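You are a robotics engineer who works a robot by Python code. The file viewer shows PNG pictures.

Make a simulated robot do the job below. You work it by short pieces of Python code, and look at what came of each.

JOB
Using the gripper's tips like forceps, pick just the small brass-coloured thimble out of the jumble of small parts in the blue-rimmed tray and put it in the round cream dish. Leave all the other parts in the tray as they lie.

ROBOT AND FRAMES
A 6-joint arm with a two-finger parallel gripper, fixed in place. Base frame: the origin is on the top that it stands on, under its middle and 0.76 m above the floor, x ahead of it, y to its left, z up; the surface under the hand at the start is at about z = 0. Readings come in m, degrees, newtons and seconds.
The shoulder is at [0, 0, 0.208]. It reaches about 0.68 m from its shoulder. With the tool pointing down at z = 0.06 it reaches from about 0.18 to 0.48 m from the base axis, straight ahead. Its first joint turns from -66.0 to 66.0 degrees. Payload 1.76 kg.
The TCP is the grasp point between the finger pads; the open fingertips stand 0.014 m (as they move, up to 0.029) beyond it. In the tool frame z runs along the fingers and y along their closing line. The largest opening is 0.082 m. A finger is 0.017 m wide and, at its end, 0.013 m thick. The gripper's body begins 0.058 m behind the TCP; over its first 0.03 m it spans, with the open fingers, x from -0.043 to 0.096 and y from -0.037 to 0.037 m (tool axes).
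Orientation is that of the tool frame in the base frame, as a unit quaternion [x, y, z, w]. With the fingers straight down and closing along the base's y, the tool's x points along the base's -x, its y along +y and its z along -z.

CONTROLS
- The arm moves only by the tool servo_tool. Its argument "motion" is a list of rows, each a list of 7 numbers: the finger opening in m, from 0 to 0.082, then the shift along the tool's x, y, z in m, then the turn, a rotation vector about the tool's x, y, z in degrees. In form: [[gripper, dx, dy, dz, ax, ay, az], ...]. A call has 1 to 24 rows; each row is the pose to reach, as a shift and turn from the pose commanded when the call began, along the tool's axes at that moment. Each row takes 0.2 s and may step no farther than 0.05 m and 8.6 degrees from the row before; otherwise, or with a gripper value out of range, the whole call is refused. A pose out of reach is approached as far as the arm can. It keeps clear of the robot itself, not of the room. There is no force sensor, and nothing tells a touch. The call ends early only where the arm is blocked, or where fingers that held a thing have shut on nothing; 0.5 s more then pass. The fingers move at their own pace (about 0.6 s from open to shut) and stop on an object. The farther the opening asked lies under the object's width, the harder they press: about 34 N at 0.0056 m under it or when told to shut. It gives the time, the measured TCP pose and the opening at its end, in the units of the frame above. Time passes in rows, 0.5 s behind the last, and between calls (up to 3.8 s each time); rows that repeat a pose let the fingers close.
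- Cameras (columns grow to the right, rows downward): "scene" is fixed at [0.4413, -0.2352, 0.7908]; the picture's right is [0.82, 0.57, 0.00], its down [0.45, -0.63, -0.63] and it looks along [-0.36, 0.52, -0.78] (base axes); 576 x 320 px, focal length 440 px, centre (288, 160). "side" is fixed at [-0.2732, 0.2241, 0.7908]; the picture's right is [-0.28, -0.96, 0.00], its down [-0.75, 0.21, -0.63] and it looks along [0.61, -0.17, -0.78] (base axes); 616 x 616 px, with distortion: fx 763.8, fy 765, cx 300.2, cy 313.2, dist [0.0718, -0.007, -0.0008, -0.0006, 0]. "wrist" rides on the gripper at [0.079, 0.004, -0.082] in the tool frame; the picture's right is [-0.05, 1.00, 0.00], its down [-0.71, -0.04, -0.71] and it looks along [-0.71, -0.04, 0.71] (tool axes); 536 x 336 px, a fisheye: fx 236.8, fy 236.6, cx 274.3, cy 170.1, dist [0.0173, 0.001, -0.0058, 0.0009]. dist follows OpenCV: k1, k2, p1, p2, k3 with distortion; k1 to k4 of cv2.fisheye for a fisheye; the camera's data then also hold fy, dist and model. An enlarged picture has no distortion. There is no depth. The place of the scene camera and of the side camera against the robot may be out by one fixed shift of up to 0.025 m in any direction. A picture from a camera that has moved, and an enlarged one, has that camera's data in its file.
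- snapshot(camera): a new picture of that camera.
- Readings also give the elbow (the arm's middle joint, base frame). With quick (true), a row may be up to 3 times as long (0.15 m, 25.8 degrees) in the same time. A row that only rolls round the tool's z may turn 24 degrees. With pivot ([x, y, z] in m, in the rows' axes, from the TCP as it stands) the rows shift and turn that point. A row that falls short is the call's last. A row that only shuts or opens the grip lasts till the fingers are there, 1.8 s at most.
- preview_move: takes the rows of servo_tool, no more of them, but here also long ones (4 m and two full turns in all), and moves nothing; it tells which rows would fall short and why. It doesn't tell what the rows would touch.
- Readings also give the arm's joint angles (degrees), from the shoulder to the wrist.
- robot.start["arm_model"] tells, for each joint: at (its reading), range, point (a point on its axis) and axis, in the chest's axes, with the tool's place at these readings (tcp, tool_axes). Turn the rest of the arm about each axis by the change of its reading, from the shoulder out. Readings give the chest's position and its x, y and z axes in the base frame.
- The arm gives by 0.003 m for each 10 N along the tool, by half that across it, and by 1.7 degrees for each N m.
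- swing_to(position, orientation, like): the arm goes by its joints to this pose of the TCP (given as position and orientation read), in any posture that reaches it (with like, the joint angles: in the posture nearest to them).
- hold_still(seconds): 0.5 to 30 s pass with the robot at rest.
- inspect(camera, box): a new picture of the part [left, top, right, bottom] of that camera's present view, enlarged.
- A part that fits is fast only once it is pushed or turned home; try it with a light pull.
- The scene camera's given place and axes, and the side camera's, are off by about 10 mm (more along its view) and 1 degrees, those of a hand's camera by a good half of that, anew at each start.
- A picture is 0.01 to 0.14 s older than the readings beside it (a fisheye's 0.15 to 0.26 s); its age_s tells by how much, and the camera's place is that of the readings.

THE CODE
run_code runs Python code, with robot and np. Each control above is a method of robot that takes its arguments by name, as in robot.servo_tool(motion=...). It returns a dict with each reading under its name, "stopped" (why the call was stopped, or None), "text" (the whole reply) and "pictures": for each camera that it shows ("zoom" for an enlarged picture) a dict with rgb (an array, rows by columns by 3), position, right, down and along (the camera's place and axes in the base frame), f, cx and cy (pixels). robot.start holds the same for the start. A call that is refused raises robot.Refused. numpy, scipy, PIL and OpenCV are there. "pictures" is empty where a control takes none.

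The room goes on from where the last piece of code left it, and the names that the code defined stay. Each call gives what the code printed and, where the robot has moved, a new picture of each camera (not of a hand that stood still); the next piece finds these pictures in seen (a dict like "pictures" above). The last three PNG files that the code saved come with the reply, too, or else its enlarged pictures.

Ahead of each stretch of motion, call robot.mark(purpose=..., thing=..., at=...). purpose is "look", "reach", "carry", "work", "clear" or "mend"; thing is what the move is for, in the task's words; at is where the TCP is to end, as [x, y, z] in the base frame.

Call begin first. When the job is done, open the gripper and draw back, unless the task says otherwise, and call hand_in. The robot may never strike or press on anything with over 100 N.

Request:
begin()

```text
The code runs in /workdir/runs/start0.
t: 0.0
position: [0.1669, 0.1761, 0.3488]
orientation: [-0.001, 1.0, 0.0, 0.0]
grip_width: 0.0815
joint angles: [-46.5, -2.5, 0.0, 73.5, 0.3, 108.9, 46.2]
elbow: [0.0086, 0.0112, 0.4379]
chest position: [-0.0012, 0.0009, 0.2078]
chest axes: [[1.0, 0.0, 0.0], [0.0, 1.0, 0.0], [0.0, 0.0, 1.0]]
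at 0 s; pictures: scene, wrist, side
```

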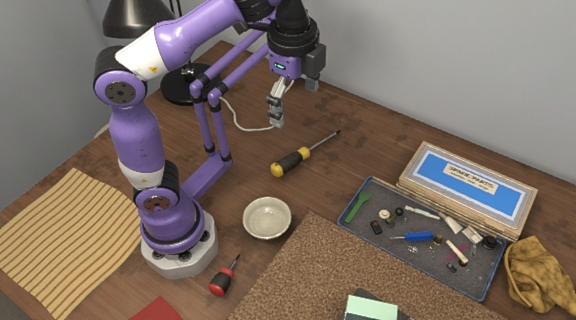

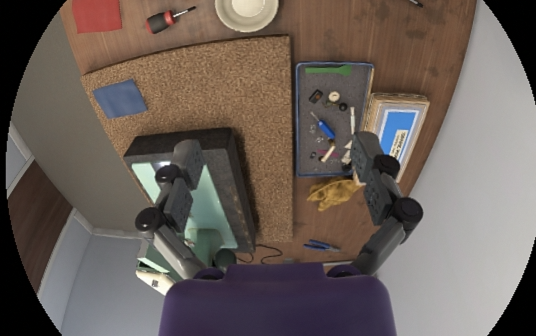

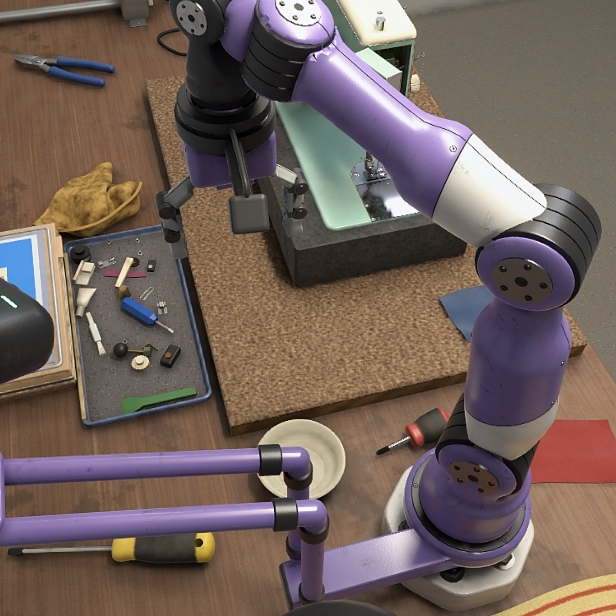

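```python
print(robot.start.keys())
print(robot.start['text'])
print(robot.start['arm_model'])
for k,v in robot.start['pictures'].items():
    print(k,{a:b for a,b in v.items() if a!='rgb'})
a=robot.inspect(camera='side',box=[50,220,230,430])
b=robot.inspect(camera='scene',box=[330,165,515,305])
c=robot.inspect(camera='wrist',box=[280,55,390,185])
for r in (a,b,c):
    print(r['text']); print({a:b for a,b in r['pictures']['zoom'].items() if a!='rgb'}, r['pictures']['zoom']['rgb'].shape)
```

```text
dict_keys(['stopped', 'text', 't', 'position', 'orientation', 'grip_width', 'joint angles', 'elbow', 'chest position', 'chest axes', 'pictures', 'arm_model'])
t: 0.0
position: [0.1669, 0.1761, 0.3488]
orientation: [-0.001, 1.0, 0.0, 0.0]
grip_width: 0.0815
joint angles: [-46.5, -2.5, 0.0, 73.5, 0.3, 108.9, 46.2]
elbow: [0.0086, 0.0112, 0.4379]
chest position: [-0.0012, 0.0009, 0.2078]
chest axes: [[1.0, 0.0, 0.0], [0.0, 1.0, 0.0], [0.0, 0.0, 1.0]]
{'at': [-46.53, -2.5, 0.0, 73.54, 0.27, 108.9, 46.25], 'range': [[-64.0, 64.0], [-84.0, 118.0], [0.0, 0.0], [2.0, 147.0], [-84.0, 84.0], [-115.0, 115.0], [-172.0, 172.0]], 'point': [[0.0, 0.0, -0.108], [0.0, 0.0, 0.0], [-0.0021, -0.0022, 0.0691], [0.0101, 0.0107, 0.2313], [0.1334, 0.1407, 0.319], [0.1672, 0.176, 0.3358], [0.1671, 0.1761, 0.2748]], 'axis': [[0.0, 0.0, -1.0], [-0.7257, 0.688, 0.0], [0.0, 0.0, 0.0], [-0.7257, 0.688, 0.0], [0.2235, 0.2357, -0.9458], [-0.7226, 0.6912, 0.0015], [-0.0004, 0.0018, -1.0]], 'slides': [False, False, False, False, False, False, False], 'tcp': [0.1671, 0.1763, 0.1414], 'tool_axes': [[-1.0, -0.0004, 0.0004], [-0.0004, 1.0, 0.0018], [-0.0004, 0.0018, -1.0]]}
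scene {'position': array([ 0.4413, -0.2352,  0.7908]), 'right': array([0.8186, 0.5743, 0.    ]), 'down': array([ 0.4454, -0.6349, -0.6313]), 'along': array([-0.3626,  0.5168, -0.7755]), 'f': 439.6, 'cx': 288.0, 'cy': 160.0, 'age_s': 0.05}
wrist {'position': array([0.0895, 0.1809, 0.4321]), 'right': array([0.0527, 0.9986, 0.002 ]), 'down': array([ 0.7058, -0.0386,  0.7073]), 'along': array([ 0.7064, -0.036 , -0.7069]), 'f': 236.8, 'cx': 274.3, 'cy': 170.1, 'fy': 236.6, 'dist': array([ 0.0173,  0.001 , -0.0058,  0.0009]), 'model': 'fisheye', 'age_s': 0.22}
side {'position': array([-0.2732,  0.2241,  0.7908]), 'right': array([-0.275 , -0.9615,  0.    ]), 'down': array([-0.7455,  0.2132, -0.6315]), 'along': array([ 0.6071, -0.1736, -0.7754]), 'f': 763.8, 'cx': 300.2, 'cy': 313.2, 'fy': 765.0, 'dist': array([ 0.0718, -0.007 , -0.0008, -0.0006,  0.    ]), 'model': 'radial', 'age_s': 0.066}
2.94 times; it has an f, cx and cy of its own
{'position': array([-0.2732,  0.2241,  0.7908]), 'right': array([-0.275 , -0.9615,  0.    ]), 'down': array([-0.7455,  0.2132, -0.6315]), 'along': array([ 0.6071, -0.1736, -0.7754]), 'f': 2249.0, 'cx': 776.5, 'cy': 273.3, 'age_s': 0.066} (616, 616, 3)
2.29 times; it has an f, cx and cy of its own
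{'position': array([ 0.4413, -0.2352,  0.7908]), 'right': array([0.8186, 0.5743, 0.    ]), 'down': array([ 0.4454, -0.6349, -0.6313]), 'along': array([-0.3626,  0.5168, -0.7755]), 'f': 1004.8, 'cx': -19.4, 'cy': -11.4, 'age_s': 0.05} (320, 576, 3)
3.52 times; it has an f, cx and cy of its own
{'position': array([0.0895, 0.1809, 0.4321]), 'right': array([0.0527, 0.9986, 0.002 ]), 'down': array([ 0.7058, -0.0386,  0.7073]), 'along': array([ 0.7064, -0.036 , -0.7069]), 'f': 832.4, 'cx': 17.2, 'cy': 479.1, 'age_s': 0.22} (536, 536, 3)
at 0 s; pictures: 002_zoom.png, 003_zoom.png, 004_zoom.png
```

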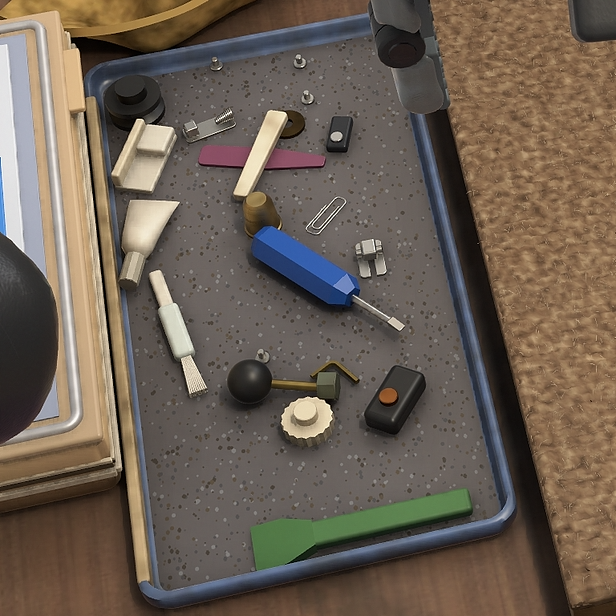

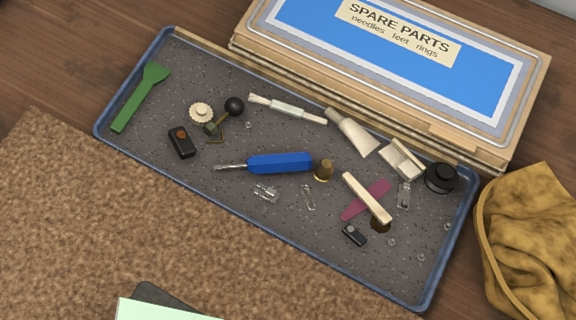

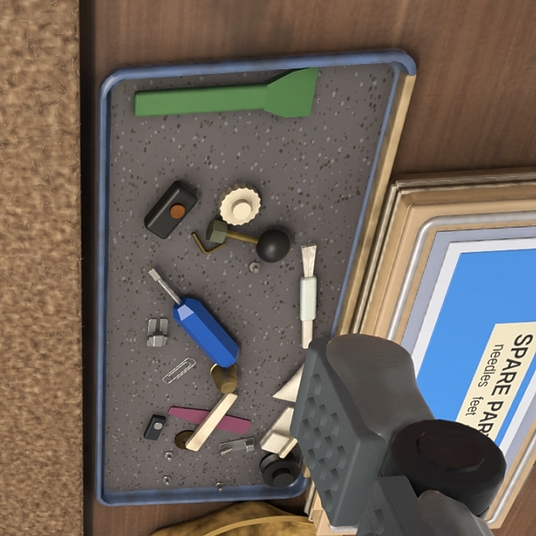

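```python
from PIL import Image
Z={}
a=robot.inspect(camera='side',box=[90,250,170,330]); Z['side']=a['pictures']['zoom']
b=robot.inspect(camera='scene',box=[400,218,480,263]); Z['scene']=b['pictures']['zoom']
c=robot.inspect(camera='wrist',box=[305,115,357,167]); Z['wrist']=c['pictures']['zoom']
for r in (a,b,c):
    print(r['text']); print({a:b for a,b in r['pictures']['zoom'].items() if a!='rgb'}, r['pictures']['zoom']['rgb'].shape)
```

```text
7.73 times; it has an f, cx and cy of its own
{'position': array([-0.2732,  0.2241,  0.7908]), 'right': array([-0.275 , -0.9615,  0.    ]), 'down': array([-0.7455,  0.2132, -0.6315]), 'along': array([ 0.6071, -0.1736, -0.7754]), 'f': 5906.9, 'cx': 1617.9, 'cy': 486.6, 'age_s': 0.066} (616, 616, 3)
7.11 times; it has an f, cx and cy of its own
{'position': array([ 0.4413, -0.2352,  0.7908]), 'right': array([0.8186, 0.5743, 0.    ]), 'down': array([ 0.4454, -0.6349, -0.6313]), 'along': array([-0.3626,  0.5168, -0.7755]), 'f': 3126.0, 'cx': -792.9, 'cy': -412.4, 'age_s': 0.05} (320, 576, 3)
8.44 times; it has an f, cx and cy of its own
{'position': array([0.0895, 0.1809, 0.4321]), 'right': array([0.0527, 0.9986, 0.002 ]), 'down': array([ 0.7058, -0.0386,  0.7073]), 'along': array([ 0.7064, -0.036 , -0.7069]), 'f': 1999.5, 'cx': -232.4, 'cy': 527.7, 'age_s': 0.22} (536, 536, 3)
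at 0 s; pictures: 005_zoom.png, 006_zoom.png, 007_zoom.png
```

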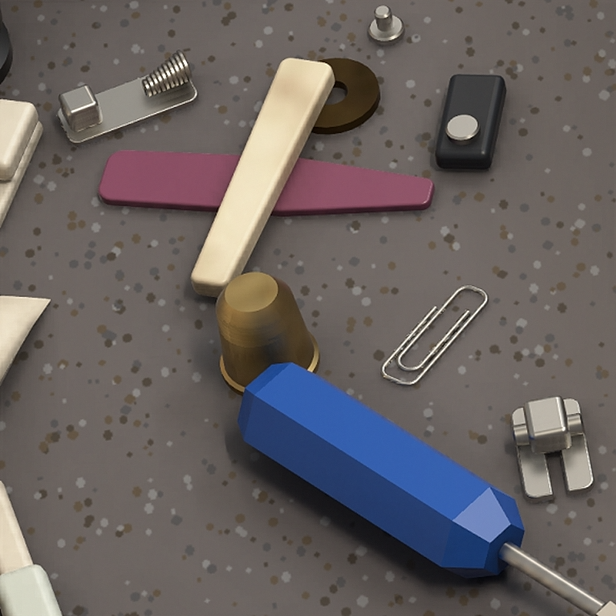

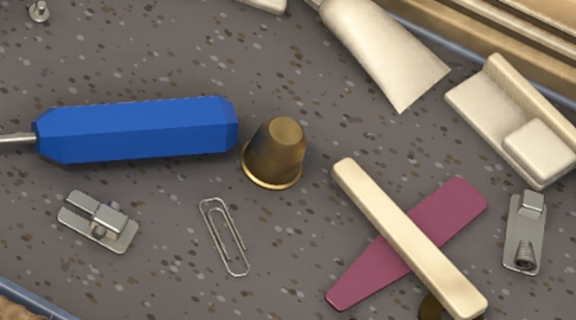

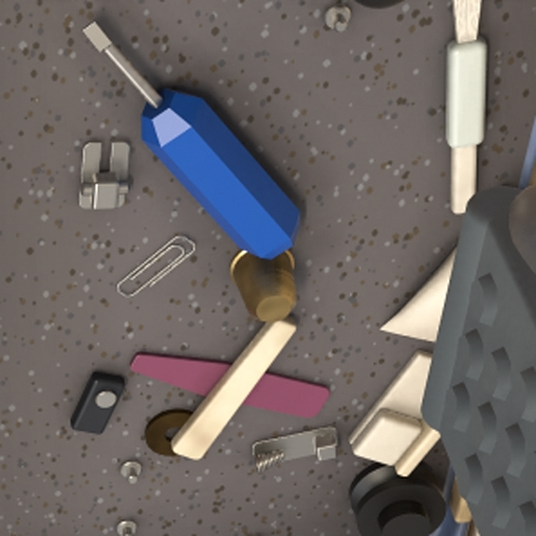

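```python
import cv2
from scipy.spatial.transform import Rotation as R
def ray(c,u,v):
    if 'dist' in c:
        K=np.array([[c['f'],0,c['cx']],[0,c['fy'],c['cy']],[0,0,1]])
        p=np.array([[[u,v]]],float)
        x,y=(cv2.fisheye.undistortPoints(p,K,np.array(c['dist'])) if c['model']=='fisheye' else cv2.undistortPoints(p,K,np.array(c['dist'])))[0,0]
    else:
        x=(u-c['cx'])/c['f'];y=(v-c['cy'])/c['f']
    d=c['along']+x*c['right']+y*c['down']
    return np.array(c['position']),d/np.linalg.norm(d)
def tri(rs):
    A=np.zeros((3,3));b=np.zeros(3)
    for o,d in rs:
        M=np.eye(3)-np.outer(d,d);A+=M;b+=M@o
    p=np.linalg.solve(A,b)
    return p,[round(float(np.linalg.norm(np.cross(p-o,d))),4) for o,d in rs]
def onz(c,u,v,z):
    o,d=ray(c,u,v);return o+d*(z-o[2])/d[2]
np.set_printoptions(precision=4,suppress=True)
F={'top':dict(side=(251,292),scene=(286,131),wrist=(273,307)),
'clipA':dict(side=(400,378),scene=(211,203),wrist=(188,243)),
'clipB':dict(side=(478,291),scene=(240,273),wrist=(122,291)),
'pinktip':dict(side=(432,190),scene=(331,302),wrist=(133,362)),
'stickend':dict(side=(208,281),scene=(343,163),wrist=(286,325)),
}
for k,f in F.items():
    print(k,tri([ray(Z[c],*f[c]) for c in f]))
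    print('   ',[tri([ray(Z[c],*f[c]) for c in pr])[0] for pr in (('side','scene'),('scene','wrist'))], [onz(Z[c],*f[c],0.003) for c in f])
Z0=dict(Z)
D={}
D['side']=robot.inspect(camera='side',box=[240,400,360,520])['pictures']['zoom']
D['scene']=robot.inspect(camera='scene',box=[212,188,322,250])['pictures']['zoom']
D['wrist']=robot.inspect(camera='wrist',box=[200,0,300,70])['pictures']['zoom']
```

```text
top (array([0.4326, 0.2833, 0.024 ]), [0.0167, 0.0078, 0.0151])
    [array([0.4345, 0.2731, 0.0322]), array([0.4389, 0.3011, 0.0052])] [array([0.4527, 0.2678, 0.003 ]), array([0.4389, 0.3029, 0.003 ]), array([0.4406, 0.3016, 0.003 ])]
clipA (array([0.4244, 0.2629, 0.0047]), [0.0174, 0.0079, 0.0152])
    [array([0.426 , 0.2527, 0.0129]), array([ 0.4305,  0.2801, -0.014 ])] [array([0.4256, 0.2455, 0.003 ]), array([0.4308, 0.2693, 0.003 ]), array([0.4175, 0.2763, 0.003 ])]
clipB (array([0.4398, 0.2467, 0.005 ]), [0.0175, 0.008, 0.0151])
    [array([0.4409, 0.2366, 0.0143]), array([ 0.446 ,  0.2633, -0.013 ])] [array([0.4419, 0.2292, 0.003 ]), array([0.4461, 0.2539, 0.003 ]), array([0.4328, 0.2599, 0.003 ])]
pinktip (array([0.4635, 0.2511, 0.0075]), [0.0178, 0.0081, 0.0153])
    [array([0.4643, 0.2406, 0.0172]), array([ 0.4703,  0.2679, -0.0105])] [array([0.468 , 0.2333, 0.003 ]), array([0.47 , 0.26 , 0.003]), array([0.4583, 0.2648, 0.003 ])]
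stickend (array([0.4494, 0.2911, 0.0113]), [0.0169, 0.0081, 0.0151])
    [array([0.4511, 0.2809, 0.0197]), array([ 0.4563,  0.3094, -0.0076])] [array([0.4574, 0.2748, 0.003 ]), array([0.4562, 0.3025, 0.003 ]), array([0.4471, 0.306 , 0.003 ])]
at 0 s; pictures: 008_zoom.png, 009_zoom.png, 010_zoom.png
```

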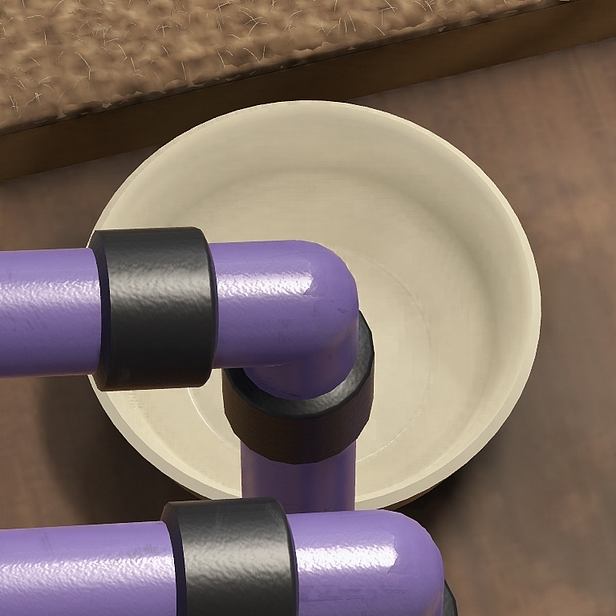

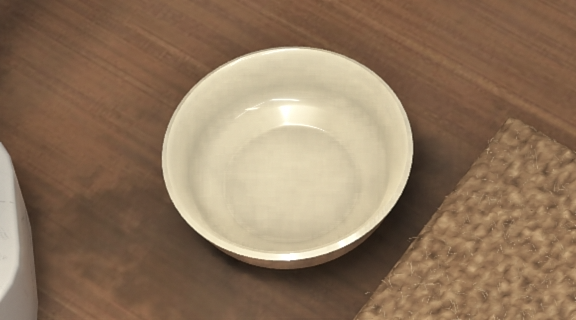

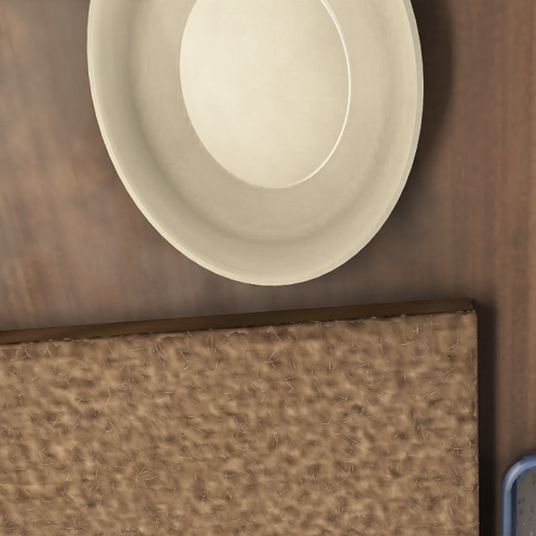

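```python
E={}
E['scene']=robot.inspect(camera='scene',box=[100,0,388,220])['pictures']['zoom']
E['side']=robot.inspect(camera='side',box=[0,250,366,616])['pictures']['zoom']
E['scene2']=robot.inspect(camera='scene',box=[220,0,360,140])['pictures']['zoom']
```

```text
at 0 s; pictures: 011_zoom.png, 012_zoom.png, 013_zoom.png
```

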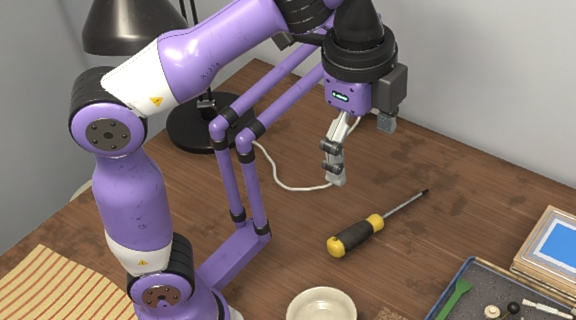

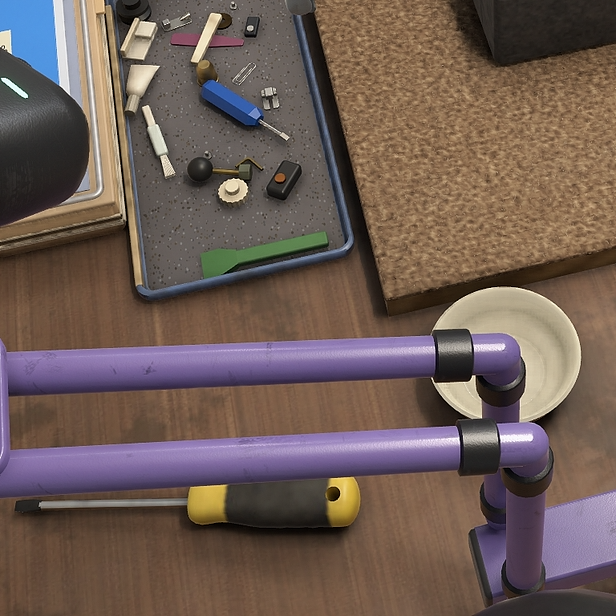

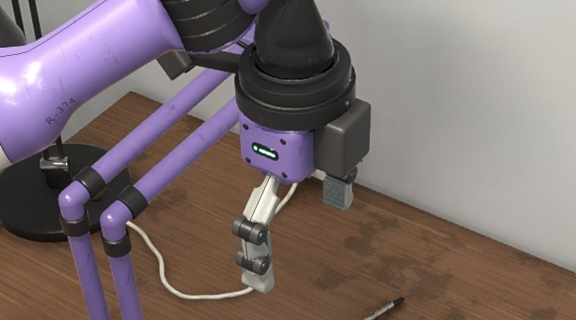

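```python
S=robot.start['pictures']
print('c1',tri([ray(S['side'],303,460),ray(S['scene'],212,96)]))
print('c2',tri([ray(S['side'],316,512),ray(S['scene'],196,87)]))
print('foot',tri([ray(S['side'],297,555),ray(S['scene'],226,158)]))
for z in (0.25,0.3,.35,.4): print(z,onz(S['side'],0,470,z),onz(S['side'],50,330,z+.1))
print('dish rim', tri([ray(D['side'],313,303),ray(D['scene'],288,153)]))
print('dish floor', tri([ray(D['wrist'],265,75),ray(D['scene'],293,185)]), onz(D['wrist'],265,75,0.004),onz(D['scene'],293,185,0.004))
for z in (0.02,0.03,0.04):
    print(z,onz(D['scene'],288,153,z),onz(D['side'],313,303,z),onz(D['wrist'],88,50,z),onz(D['wrist'],423,80,z),onz(D['wrist'],275,286,z))
print('mat corner',tri([ray(D['wrist'],475,311),ray(D['scene'],510,120)]),onz(S['side'],231,427,0.012))
```

```text
c1 (array([0.0021, 0.1497, 0.2664]), [0.0067, 0.0067])
c2 (array([-0.0395,  0.1525,  0.2639]), [0.0074, 0.0074])
foot (array([0.0013, 0.1564, 0.0886]), [0.0079, 0.0079])
0.25 [0.0638 0.3692 0.25  ] [0.1067 0.3042 0.35  ]
0.3 [0.0326 0.3557 0.3   ] [0.0636 0.2952 0.4   ]
0.35 [0.0015 0.3423 0.35  ] [0.0205 0.2861 0.45  ]
0.4 [-0.0297  0.3289  0.4   ] [-0.0226  0.277   0.5   ]
dish rim (array([0.1305, 0.1176, 0.0262]), [0.0101, 0.0101])
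dish floor (array([ 0.1234,  0.1364, -0.0234]), [0.004, 0.004]) [0.1185 0.1367 0.004 ] [0.1371 0.1263 0.004 ]
0.02 [0.133  0.1295 0.02  ] [0.1273 0.1086 0.02  ] [0.1089 0.0859 0.02  ] [0.1211 0.1865 0.02  ] [0.1722 0.1337 0.02  ]
0.03 [0.137  0.1248 0.03  ] [0.1221 0.1101 0.03  ] [0.1084 0.0882 0.03  ] [0.1203 0.1864 0.03  ] [0.1702 0.1348 0.03  ]
0.04 [0.141  0.1201 0.04  ] [0.1169 0.1116 0.04  ] [0.1079 0.0905 0.04  ] [0.1196 0.1862 0.04  ] [0.1682 0.1359 0.04  ]
mat corner (array([ 0.189 ,  0.2041, -0.0018]), [0.001, 0.001]) [0.1939 0.1748 0.012 ]
at 0 s; pictures: none, as the robot has not moved
```

```python
def proj(c,P):
    P=np.atleast_2d(P)-c['position']
    X=P@c['right'];Y=P@c['down'];W=P@c['along']
    if 'dist' in c:
        K=np.array([[c['f'],0,c['cx']],[0,c['fy'],c['cy']],[0,0,1]])
        pts=np.stack([X,Y,W],1)[:,None,:].astype(float)
        if c['model']=='fisheye': return cv2.fisheye.projectPoints(pts,np.zeros(3),np.zeros(3),K,np.array(c['dist']))[0][:,0]
        return cv2.projectPoints(pts,np.zeros(3),np.zeros(3),K,np.array(c['dist']))[0][:,0]
    return np.stack([c['cx']+c['f']*X/W,c['cy']+c['f']*Y/W],1)
def ortho(c,ctr,z,half=0.05,n=500):
    g=np.linspace(half,-half,n)
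    X,Y=np.meshgrid(g,g,indexing='ij')
    P=np.stack([X.ravel()+ctr[0],Y.ravel()+ctr[1],np.full(n*n,z)],1)
    uv=proj(c,P).reshape(n,n,2).astype(np.float32)
    return cv2.remap(np.ascontiguousarray(c['rgb']),uv[...,0],uv[...,1],cv2.INTER_LINEAR)
ZC={}
ref=onz(Z0['wrist'],*F['clipA']['wrist'],0.003)
for c in Z0:
    ZC[c]=dict(Z0[c]); ZC[c]['position']=Z0[c]['position']+ref-onz(Z0[c],*F['clipA'][c],0.003)
for k,f in F.items(): print(k,tri([ray(ZC[c],*f[c]) for c in f]))
top=tri([ray(ZC[c],*F['top'][c]) for c in ZC])[0]
rows=[]
for z in (0.003,0.012):
    ims=[]
    for c in ZC:
        im=ortho(ZC[c],top,z); cv2.circle(im,(250,250),45,(255,0,0),1); ims.append(im)
    rows.append(np.hstack(ims))
Image.fromarray(np.vstack(rows)).save('o.png')
```

```text
top (array([0.4259, 0.2969, 0.0221]), [0.001, 0.0002, 0.0009])
clipA (array([0.4175, 0.2763, 0.003 ]), [0.0, 0.0, 0.0])
clipB (array([0.4327, 0.26  , 0.0039]), [0.0003, 0.0003, 0.0005])
pinktip (array([0.4563, 0.2644, 0.0063]), [0.0004, 0.0005, 0.0007])
stickend (array([0.4427, 0.3048, 0.0093]), [0.0006, 0.0003, 0.0009])
at 0 s; pictures: o.png
```

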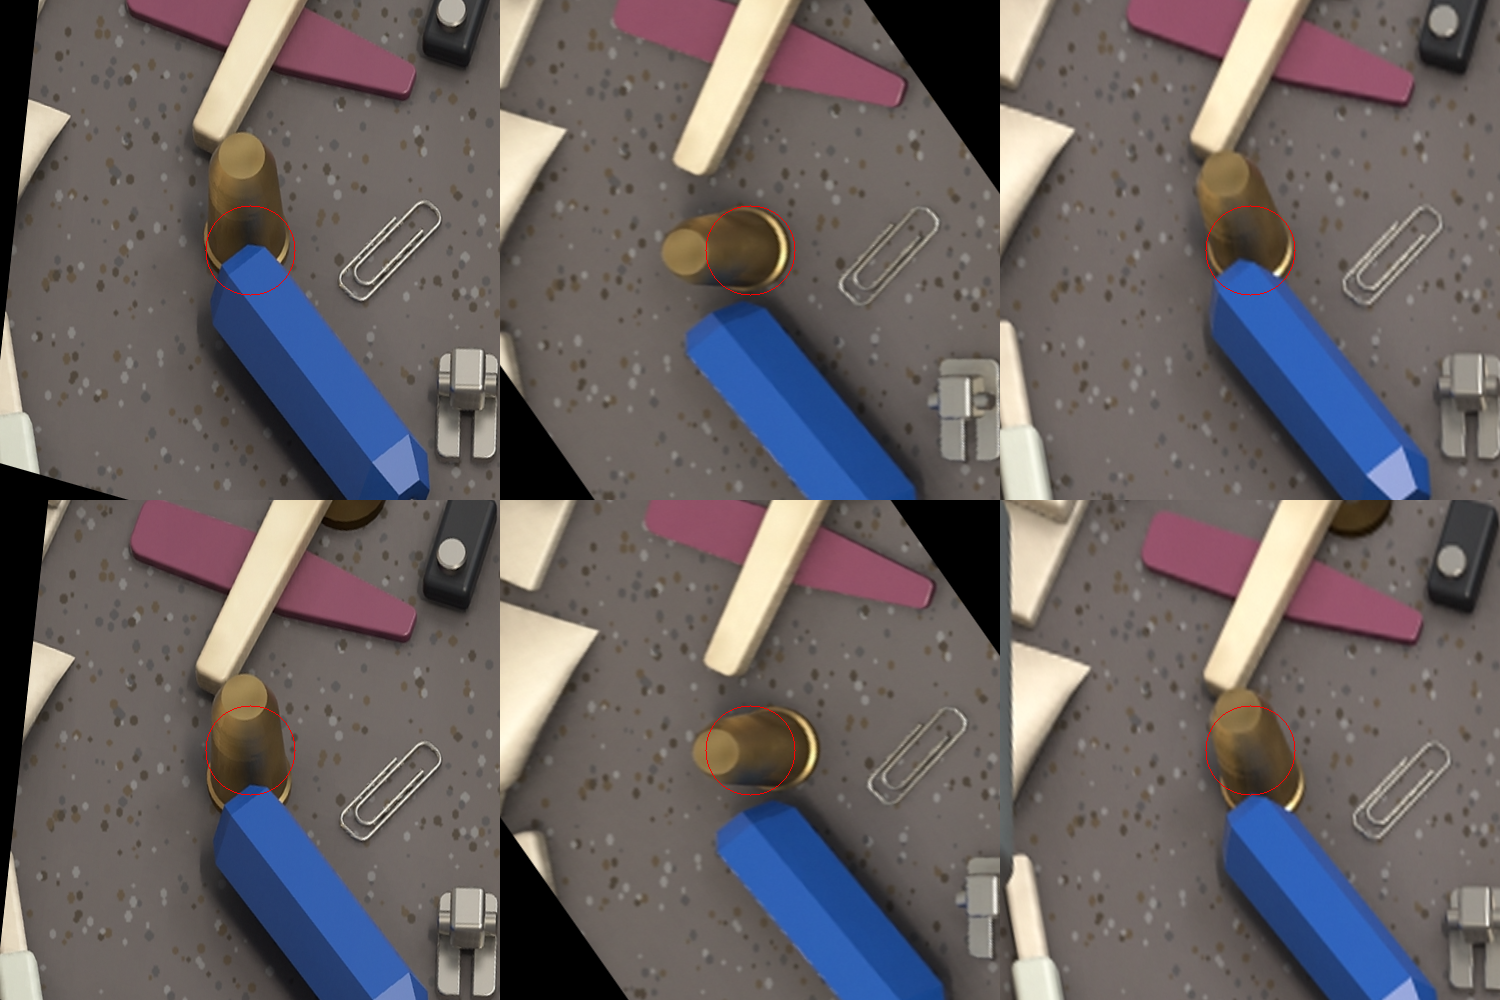

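```python
from scipy.spatial.transform import Slerp
def ori(psi,t):
    psi,t=np.radians([psi,t])
    z=np.array([np.sin(t)*np.cos(psi),np.sin(t)*np.sin(psi),-np.cos(t)]);y=np.array([-np.sin(psi),np.cos(psi),0])
    return R.from_matrix(np.stack([np.cross(y,z),y,z],1))
cmd={'p':np.array(robot.start['position']),'R':R.from_quat(robot.start['orientation'])}
def row(p,Rm,g,base=None):
    base=base or cmd
    return [float(g)]+[float(v) for v in base['R'].inv().apply(p-base['p'])]+[float(v) for v in (base['R'].inv()*Rm).as_rotvec(degrees=True)]
PSI,T=24,18
Rg=ori(PSI,T); zg=Rg.apply([0,0,1]); ug=np.array([np.cos(np.radians(PSI)),np.sin(np.radians(PSI)),0])
tip=np.array([top[0],top[1],0.010])+0.003*ug
Pg=tip-0.028*zg
print(Pg)
print(robot.preview_move(motion=[row(Pg-0.12*zg,Rg,0.03),row(Pg-0.04*zg,Rg,0.03),row(Pg,Rg,0.03),row(Pg+0.012*ug,Rg,0.03),row(Pg+[0,0,0.05]+0.012*ug,Rg,0.03)])['text'])
for t in (0,-5,-10,5):
    print(t,robot.preview_move(motion=[row(np.array([0.125,0.133,0.12]),ori(35,t),0.03),row(np.array([0.125,0.133,0.04]),ori(35,t),0.03)])['text'])
```

```text
[0.4207 0.2946 0.0366]
would fall short: row 1, 2, 3, 4, 5 (row 1: joint 4 at its end (1 is at the shoulder); short by 0.177 m and 17.0 degrees; another posture of the arm reaches the last pose)
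0 every row is in reach
-5 would fall short: row 1, 2 (row 1: the arm can't take that pose from this posture; short by 0.151 m and 22.0 degrees; another posture of the arm reaches the last pose)
-10 would fall short: row 1, 2 (row 1: the arm can't take that pose from this posture; short by 0.149 m and 23.0 degrees; another posture of the arm reaches the last pose)
5 would fall short: row 1, 2 (row 1: the arm can't take that pose from this posture; short by 0.161 m and 24.0 degrees; no clear posture reaches the last pose from here; it does with the tool turned by [-15.0, 3.0, -1.0] degrees about the base axes)
at 0 s; pictures: scene, wrist, side
```

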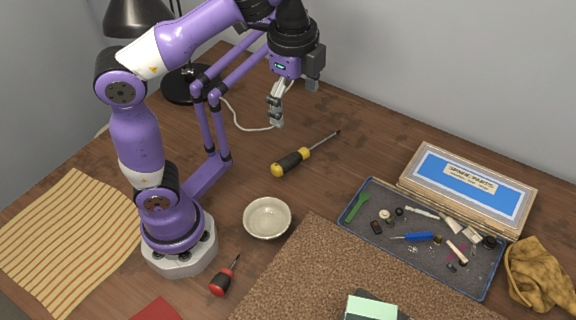

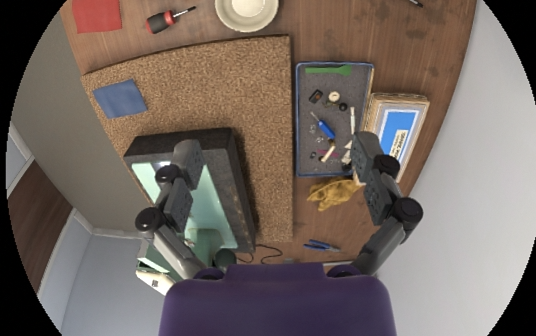

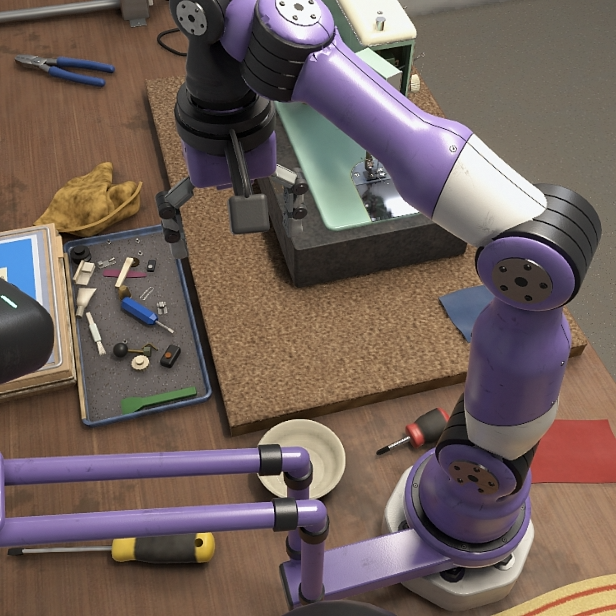

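```python
from scipy.optimize import least_squares
AM=robot.start['arm_model']; q0=np.array(AM['at']); CH=np.array([0,0,0.208])
def fk(q,allp=False):
    Rm=R.identity(); t=np.zeros(3); pts=[]
    for i in range(7):
        a=np.array(AM['axis'][i]); p=np.array(AM['point'][i]); pts.append(Rm.apply(p)+t+CH)
        if np.linalg.norm(a)<0.5: continue
        r=R.from_rotvec(a/np.linalg.norm(a)*np.radians(q[i]-q0[i]))
        t=t+Rm.apply(p-r.apply(p)); Rm=Rm*r
    out=(Rm.apply(AM['tcp'])+t+CH, Rm*R.from_matrix(np.array(AM['tool_axes']).T))
    return out+(pts,) if allp else out
idx=[0,1,3,4,5,6]
def ik(p,Rm,qi):
    def f(x):
        q=np.zeros(7);q[idx]=x;a,b=fk(q)
        return np.r_[(a-p)*5,(b.inv()*Rm).as_rotvec()]
    s=least_squares(f,np.array(qi,float)[idx]);q=np.zeros(7);q[idx]=s.x
    return q,np.linalg.norm(s.fun)
for PSI,T in ((24,18),(28,18),(34.9,18),(24,20),(24,16)):
    Rg=ori(PSI,T); zg=Rg.apply([0,0,1]); ug=np.array([np.cos(np.radians(PSI)),np.sin(np.radians(PSI)),0])
    Pg=np.array([top[0],top[1],0.010])+0.003*ug-0.028*zg
    print(PSI,T)
    for p in (Pg-0.12*zg,Pg,Pg+0.012*ug+[0,0,0.04]): print('  ',*ik(p,Rg,[-35,55,0,50,0,55,10]))
for z in (0.12,0.04): print(*ik(np.array([0.125,0.133,z]),ori(35,0),[-46,10,0,130,0,40,10]))
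```

```text
24 18
   [-38.644   41.0853   0.      61.4169   8.9183  59.7431   6.2369] 1.0019522499439093e-10
   [-37.1616  61.966    0.      50.6174   6.2442  49.6909   7.7691] 1.2430277734882672e-12
   [-37.0319  63.6688   0.      38.0738   8.1199  60.4442   5.3396] 1.371998239951533e-11
28 18
   [-37.2727  40.5373   0.      62.3192   5.587   59.243    4.0211] 3.746318205551071e-11
   [-36.3309  61.5979   0.      51.2984   3.9303  49.2137   4.9507] 5.211971800275811e-13
   [-36.2428  63.1618   0.      39.0079   5.0684  59.9061   3.4564] 4.7410942533674455e-07
34.9 18
   [-34.8841  40.1761   0.      62.9121  -0.0093  58.9107  -0.0074] 2.266654835610516e-11
   [-34.886   61.3549   0.      51.748   -0.0061  48.896   -0.0089] 8.784951553577386e-13
   [-34.8861  62.8354   0.      39.6084  -0.0083  59.5551  -0.0063] 2.4384753591343976e-07
24 20
   [-39.0366  37.883    0.      67.6617   8.8464  54.7649   6.9229] 2.7844125113202873e-10
   [-37.3989  59.7174   0.      55.4923   6.448   45.1103   8.0401] 2.365206056063246e-12
   [-37.2054  60.2796   0.      44.9837   7.823   54.9727   6.0155] 3.074163490420229e-08
24 16
   [-38.3045  44.7994   0.      54.2916   9.3038  65.0912   5.3202] 9.468215849488137e-11
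   [-36.9376  64.6477   0.      44.9864   6.1148  54.5968   7.462 ] 6.519222506779753e-12
   [-36.9433  68.5704   0.      28.3245   9.1765  67.2284   3.9857] 2.2648778249134403e-07
[-46.7814 -15.1681   0.     140.0581   0.0016  55.1089  11.7797] 7.25894791580662e-11
[-46.7815   2.4989   0.     147.0816   0.0019  30.4183  11.7805] 6.042921024068194e-09
at 0 s; pictures: none, as the robot has not moved
```

```python
PSI,T=26,18
Rg=ori(PSI,T); zg=Rg.apply([0,0,1]); ug=np.array([np.cos(np.radians(PSI)),np.sin(np.radians(PSI)),0])
Pg=np.array([top[0],top[1],0.010])+0.003*ug-0.028*zg
P1=Pg-0.11*zg
sm=lambda s: (lambda x:x*x*(3-2*x))(np.clip(s,0,1))
N=15; rows=[]; q=q0.copy(); poses=[]
for i in range(1,N+1):
    s=sm(i/N); p=cmd['p']*(1-s)+P1*s
    az=np.degrees(np.arctan2(p[1],p[0])); b=sm((s-0.68)/0.32); az=az*(1-b)+PSI*b
    Rm=ori(az,T*s)*R.from_rotvec([0,0,np.radians(az-PSI*s)])
    q,e=ik(p,Rm,np.r_[q[:4],0,q[5:]]); print(i,p,q.round(1))
    rows.append(row(p,Rm,0.0815 if i<4 else 0.032)); poses.append((p,Rm))
print(robot.preview_move(motion=rows)['text'])
```

```text
1 [0.1697 0.1774 0.3462] [-46.3  -2.3   0.   74.2  -0.  107.9  45.9]
2 [0.1778 0.1811 0.3387] [-45.5  -1.6   0.   75.2  -0.  105.5  44.3]
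3 [0.1901 0.1869 0.3272] [-44.5  -0.3   0.   76.7  -0.  101.8  41.8]
4 [0.2061 0.1942 0.3124] [-43.3   1.6   0.   78.1  -0.   97.1  38.8]
5 [0.2248 0.2029 0.295 ] [-42.1   4.3   0.   79.3  -0.   91.8  35.3]
6 [0.2455 0.2125 0.2757] [-40.9   7.6   0.   79.9   0.   86.2  31.7]
7 [0.2674 0.2227 0.2554] [-39.8  11.6   0.   79.7   0.   80.6  28.1]
8 [0.2897 0.233  0.2347] [-38.8  16.1   0.   78.8   0.   75.3  24.5]
9 [0.3116 0.2431 0.2143] [-38.   20.9   0.   77.    0.   70.4  21.1]
10 [0.3323 0.2527 0.1951] [-37.5  25.8   0.   74.5   0.7  66.3  17.5]
11 [0.351  0.2614 0.1777] [-37.7  30.7   0.   71.4   3.2  63.1  13.2]
12 [0.367  0.2688 0.1628] [-37.9  35.1   0.   68.    5.3  60.8   9.6]
13 [0.3794 0.2745 0.1513] [-38.   38.8   0.   64.8   6.5  59.4   7.1]
14 [0.3874 0.2782 0.1439] [-37.9  41.3   0.   62.6   6.9  58.5   5.8]
15 [0.3902 0.2795 0.1412] [-37.8  42.1   0.   61.8   6.9  58.2   5.4]
every row is in reach
at 0 s; pictures: scene, wrist, side
```

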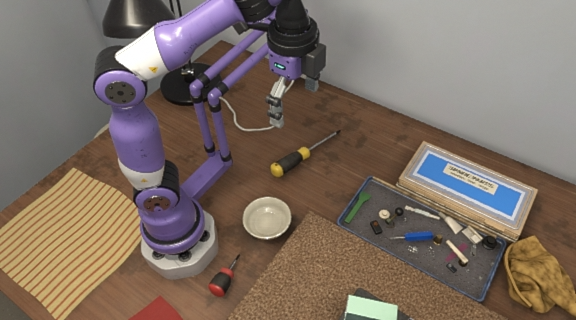

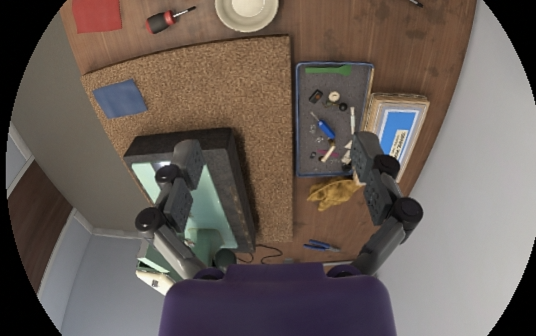

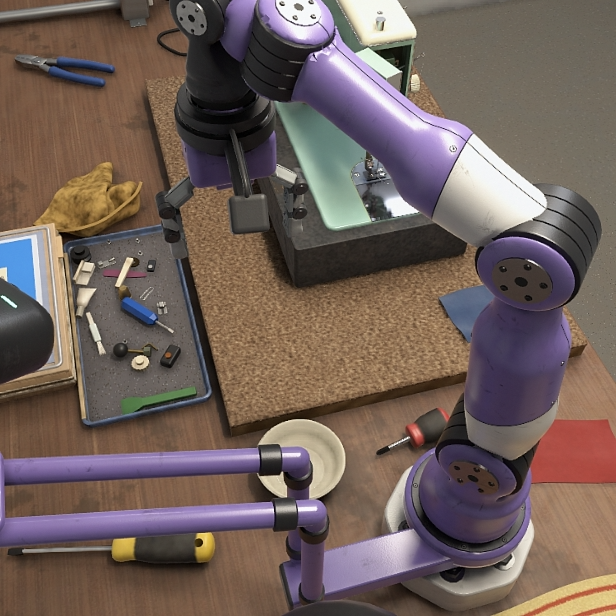

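```python
REF={}
REF['side']=robot.inspect(camera='side',box=[50,220,230,430])['pictures']['zoom']
REF['scene']=robot.inspect(camera='scene',box=[330,165,515,305])['pictures']['zoom']
REF['wrist']=robot.inspect(camera='wrist',box=[280,55,390,185])['pictures']['zoom']
REF['wrist2']=robot.inspect(camera='wrist',box=[300,75,365,140])['pictures']['zoom']
robot.mark(purpose='reach',thing='brass-coloured thimble',at=[float(v) for v in Pg])
r1=robot.servo_tool(motion=rows); print(r1['text'])
cmd={'p':poses[-1][0],'R':poses[-1][1]}
print(cmd['p'],cmd['R'].as_quat())
Image.fromarray(r1['pictures']['wrist']['rgb']).resize((1072,672),Image.LANCZOS).save('w.png')
```

```text
t: 3.4
position: [0.3901, 0.2806, 0.1413]
orientation: [-0.219, 0.963, 0.037, 0.151]
grip_width: 0.0314
joint angles: [-37.7, 42.7, 0.0, 60.8, 6.5, 58.8, 6.0]
elbow: [0.1414, 0.1049, 0.3628]
joints allow a turn about the tool's z of: [160.0, -170.0]
chest position: [-0.0012, 0.0009, 0.2078]
chest axes: [[1.0, 0.0, 0.0], [0.0, 1.0, 0.0], [0.0, 0.0, 1.0]]
[0.3902 0.2795 0.1412] [-0.2222  0.9624  0.0352  0.1524]
Traceback (most recent call last):
  File "code10", line 11, in <module>
    Image.fromarray(r1['pictures']['wrist']['rgb']).resize((1072,672),Image.LANCZOS).save('w.png')
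                    ~~~~~~~~~~~~~~^^^^^^^^^
KeyError: 'wrist'
at 3 s; pictures: scene, wrist, side, 023_zoom.png, 024_zoom.png, 025_zoom.png
```

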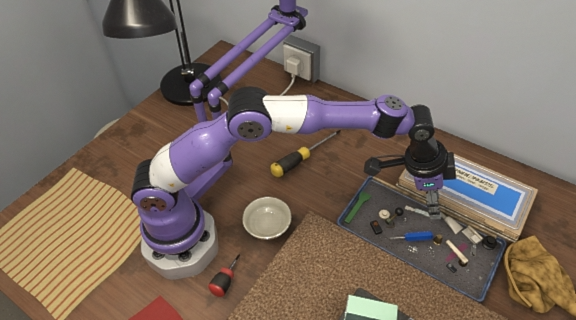

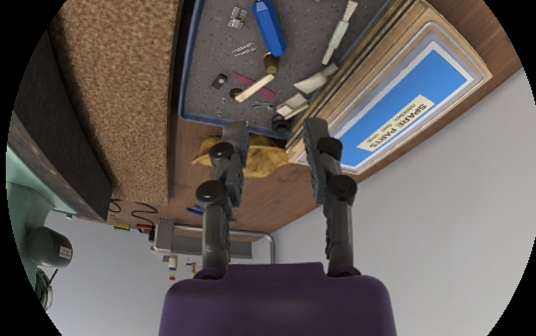

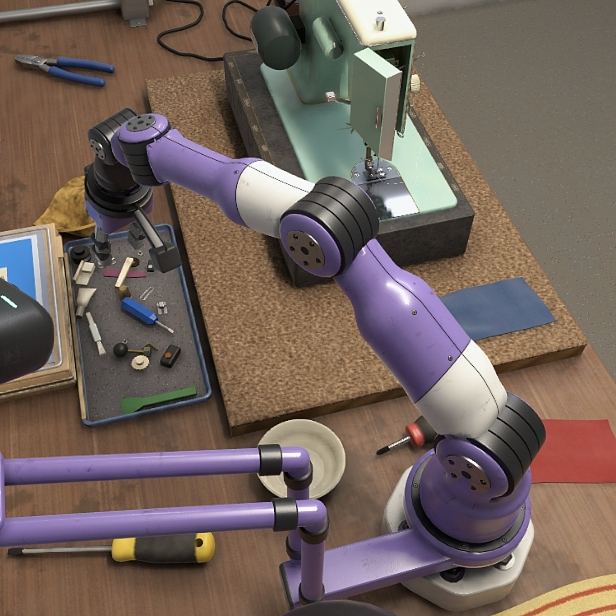

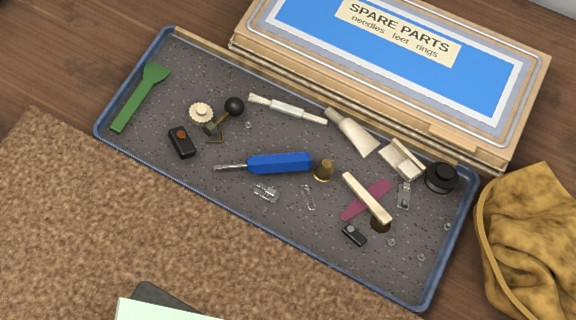

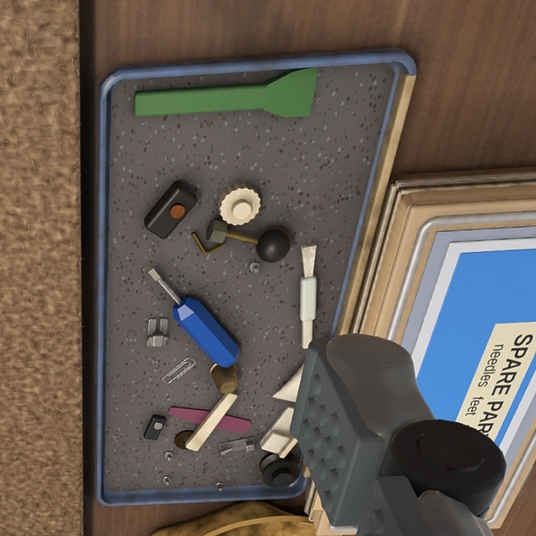

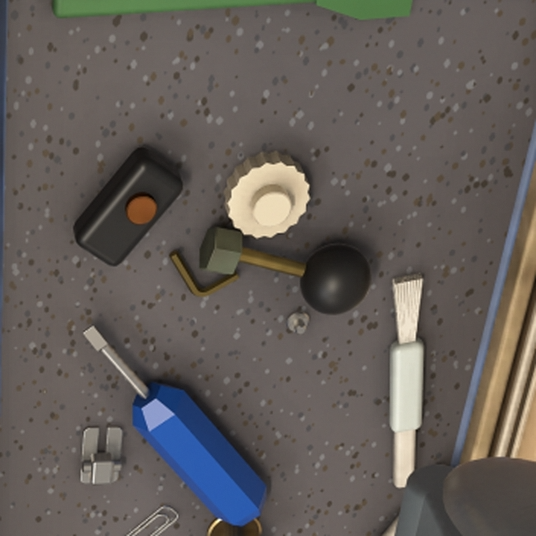

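```python
W1=dict(seen['wrist']); print({a:b for a,b in W1.items() if a!='rgb'})
A1=robot.inspect(camera='wrist',box=[205,5,325,125])['pictures']['zoom']
B1=robot.inspect(camera='wrist',box=[205,85,345,225])['pictures']['zoom']
C1=robot.inspect(camera='scene',box=[380,175,500,270])['pictures']['zoom']
D1=robot.inspect(camera='side',box=[70,215,190,335])['pictures']['zoom']
def up(c,k=2): return cv2.resize(np.ascontiguousarray(c['rgb']),None,fx=k,fy=k,interpolation=cv2.INTER_CUBIC)
Image.fromarray(up(A1)).save('a.png');Image.fromarray(up(B1)).save('b.png');Image.fromarray(np.hstack([up(C1)[:616],D1['rgb']])).save('c.png')
print(proj(A1,top)*2)
```

```text
{'position': array([0.3012, 0.2416, 0.1951]), 'right': array([-0.3863,  0.9221,  0.0221]), 'down': array([0.4286, 0.1584, 0.8894]), 'along': array([ 0.8166,  0.3531, -0.4564]), 'f': 236.8, 'cx': 274.3, 'cy': 170.1, 'fy': 236.6, 'dist': array([ 0.0173,  0.001 , -0.0058,  0.0009]), 'model': 'fisheye', 'age_s': 0.21}
[[609.1037 645.2822]]
at 3 s; pictures: a.png, b.png, c.png
```

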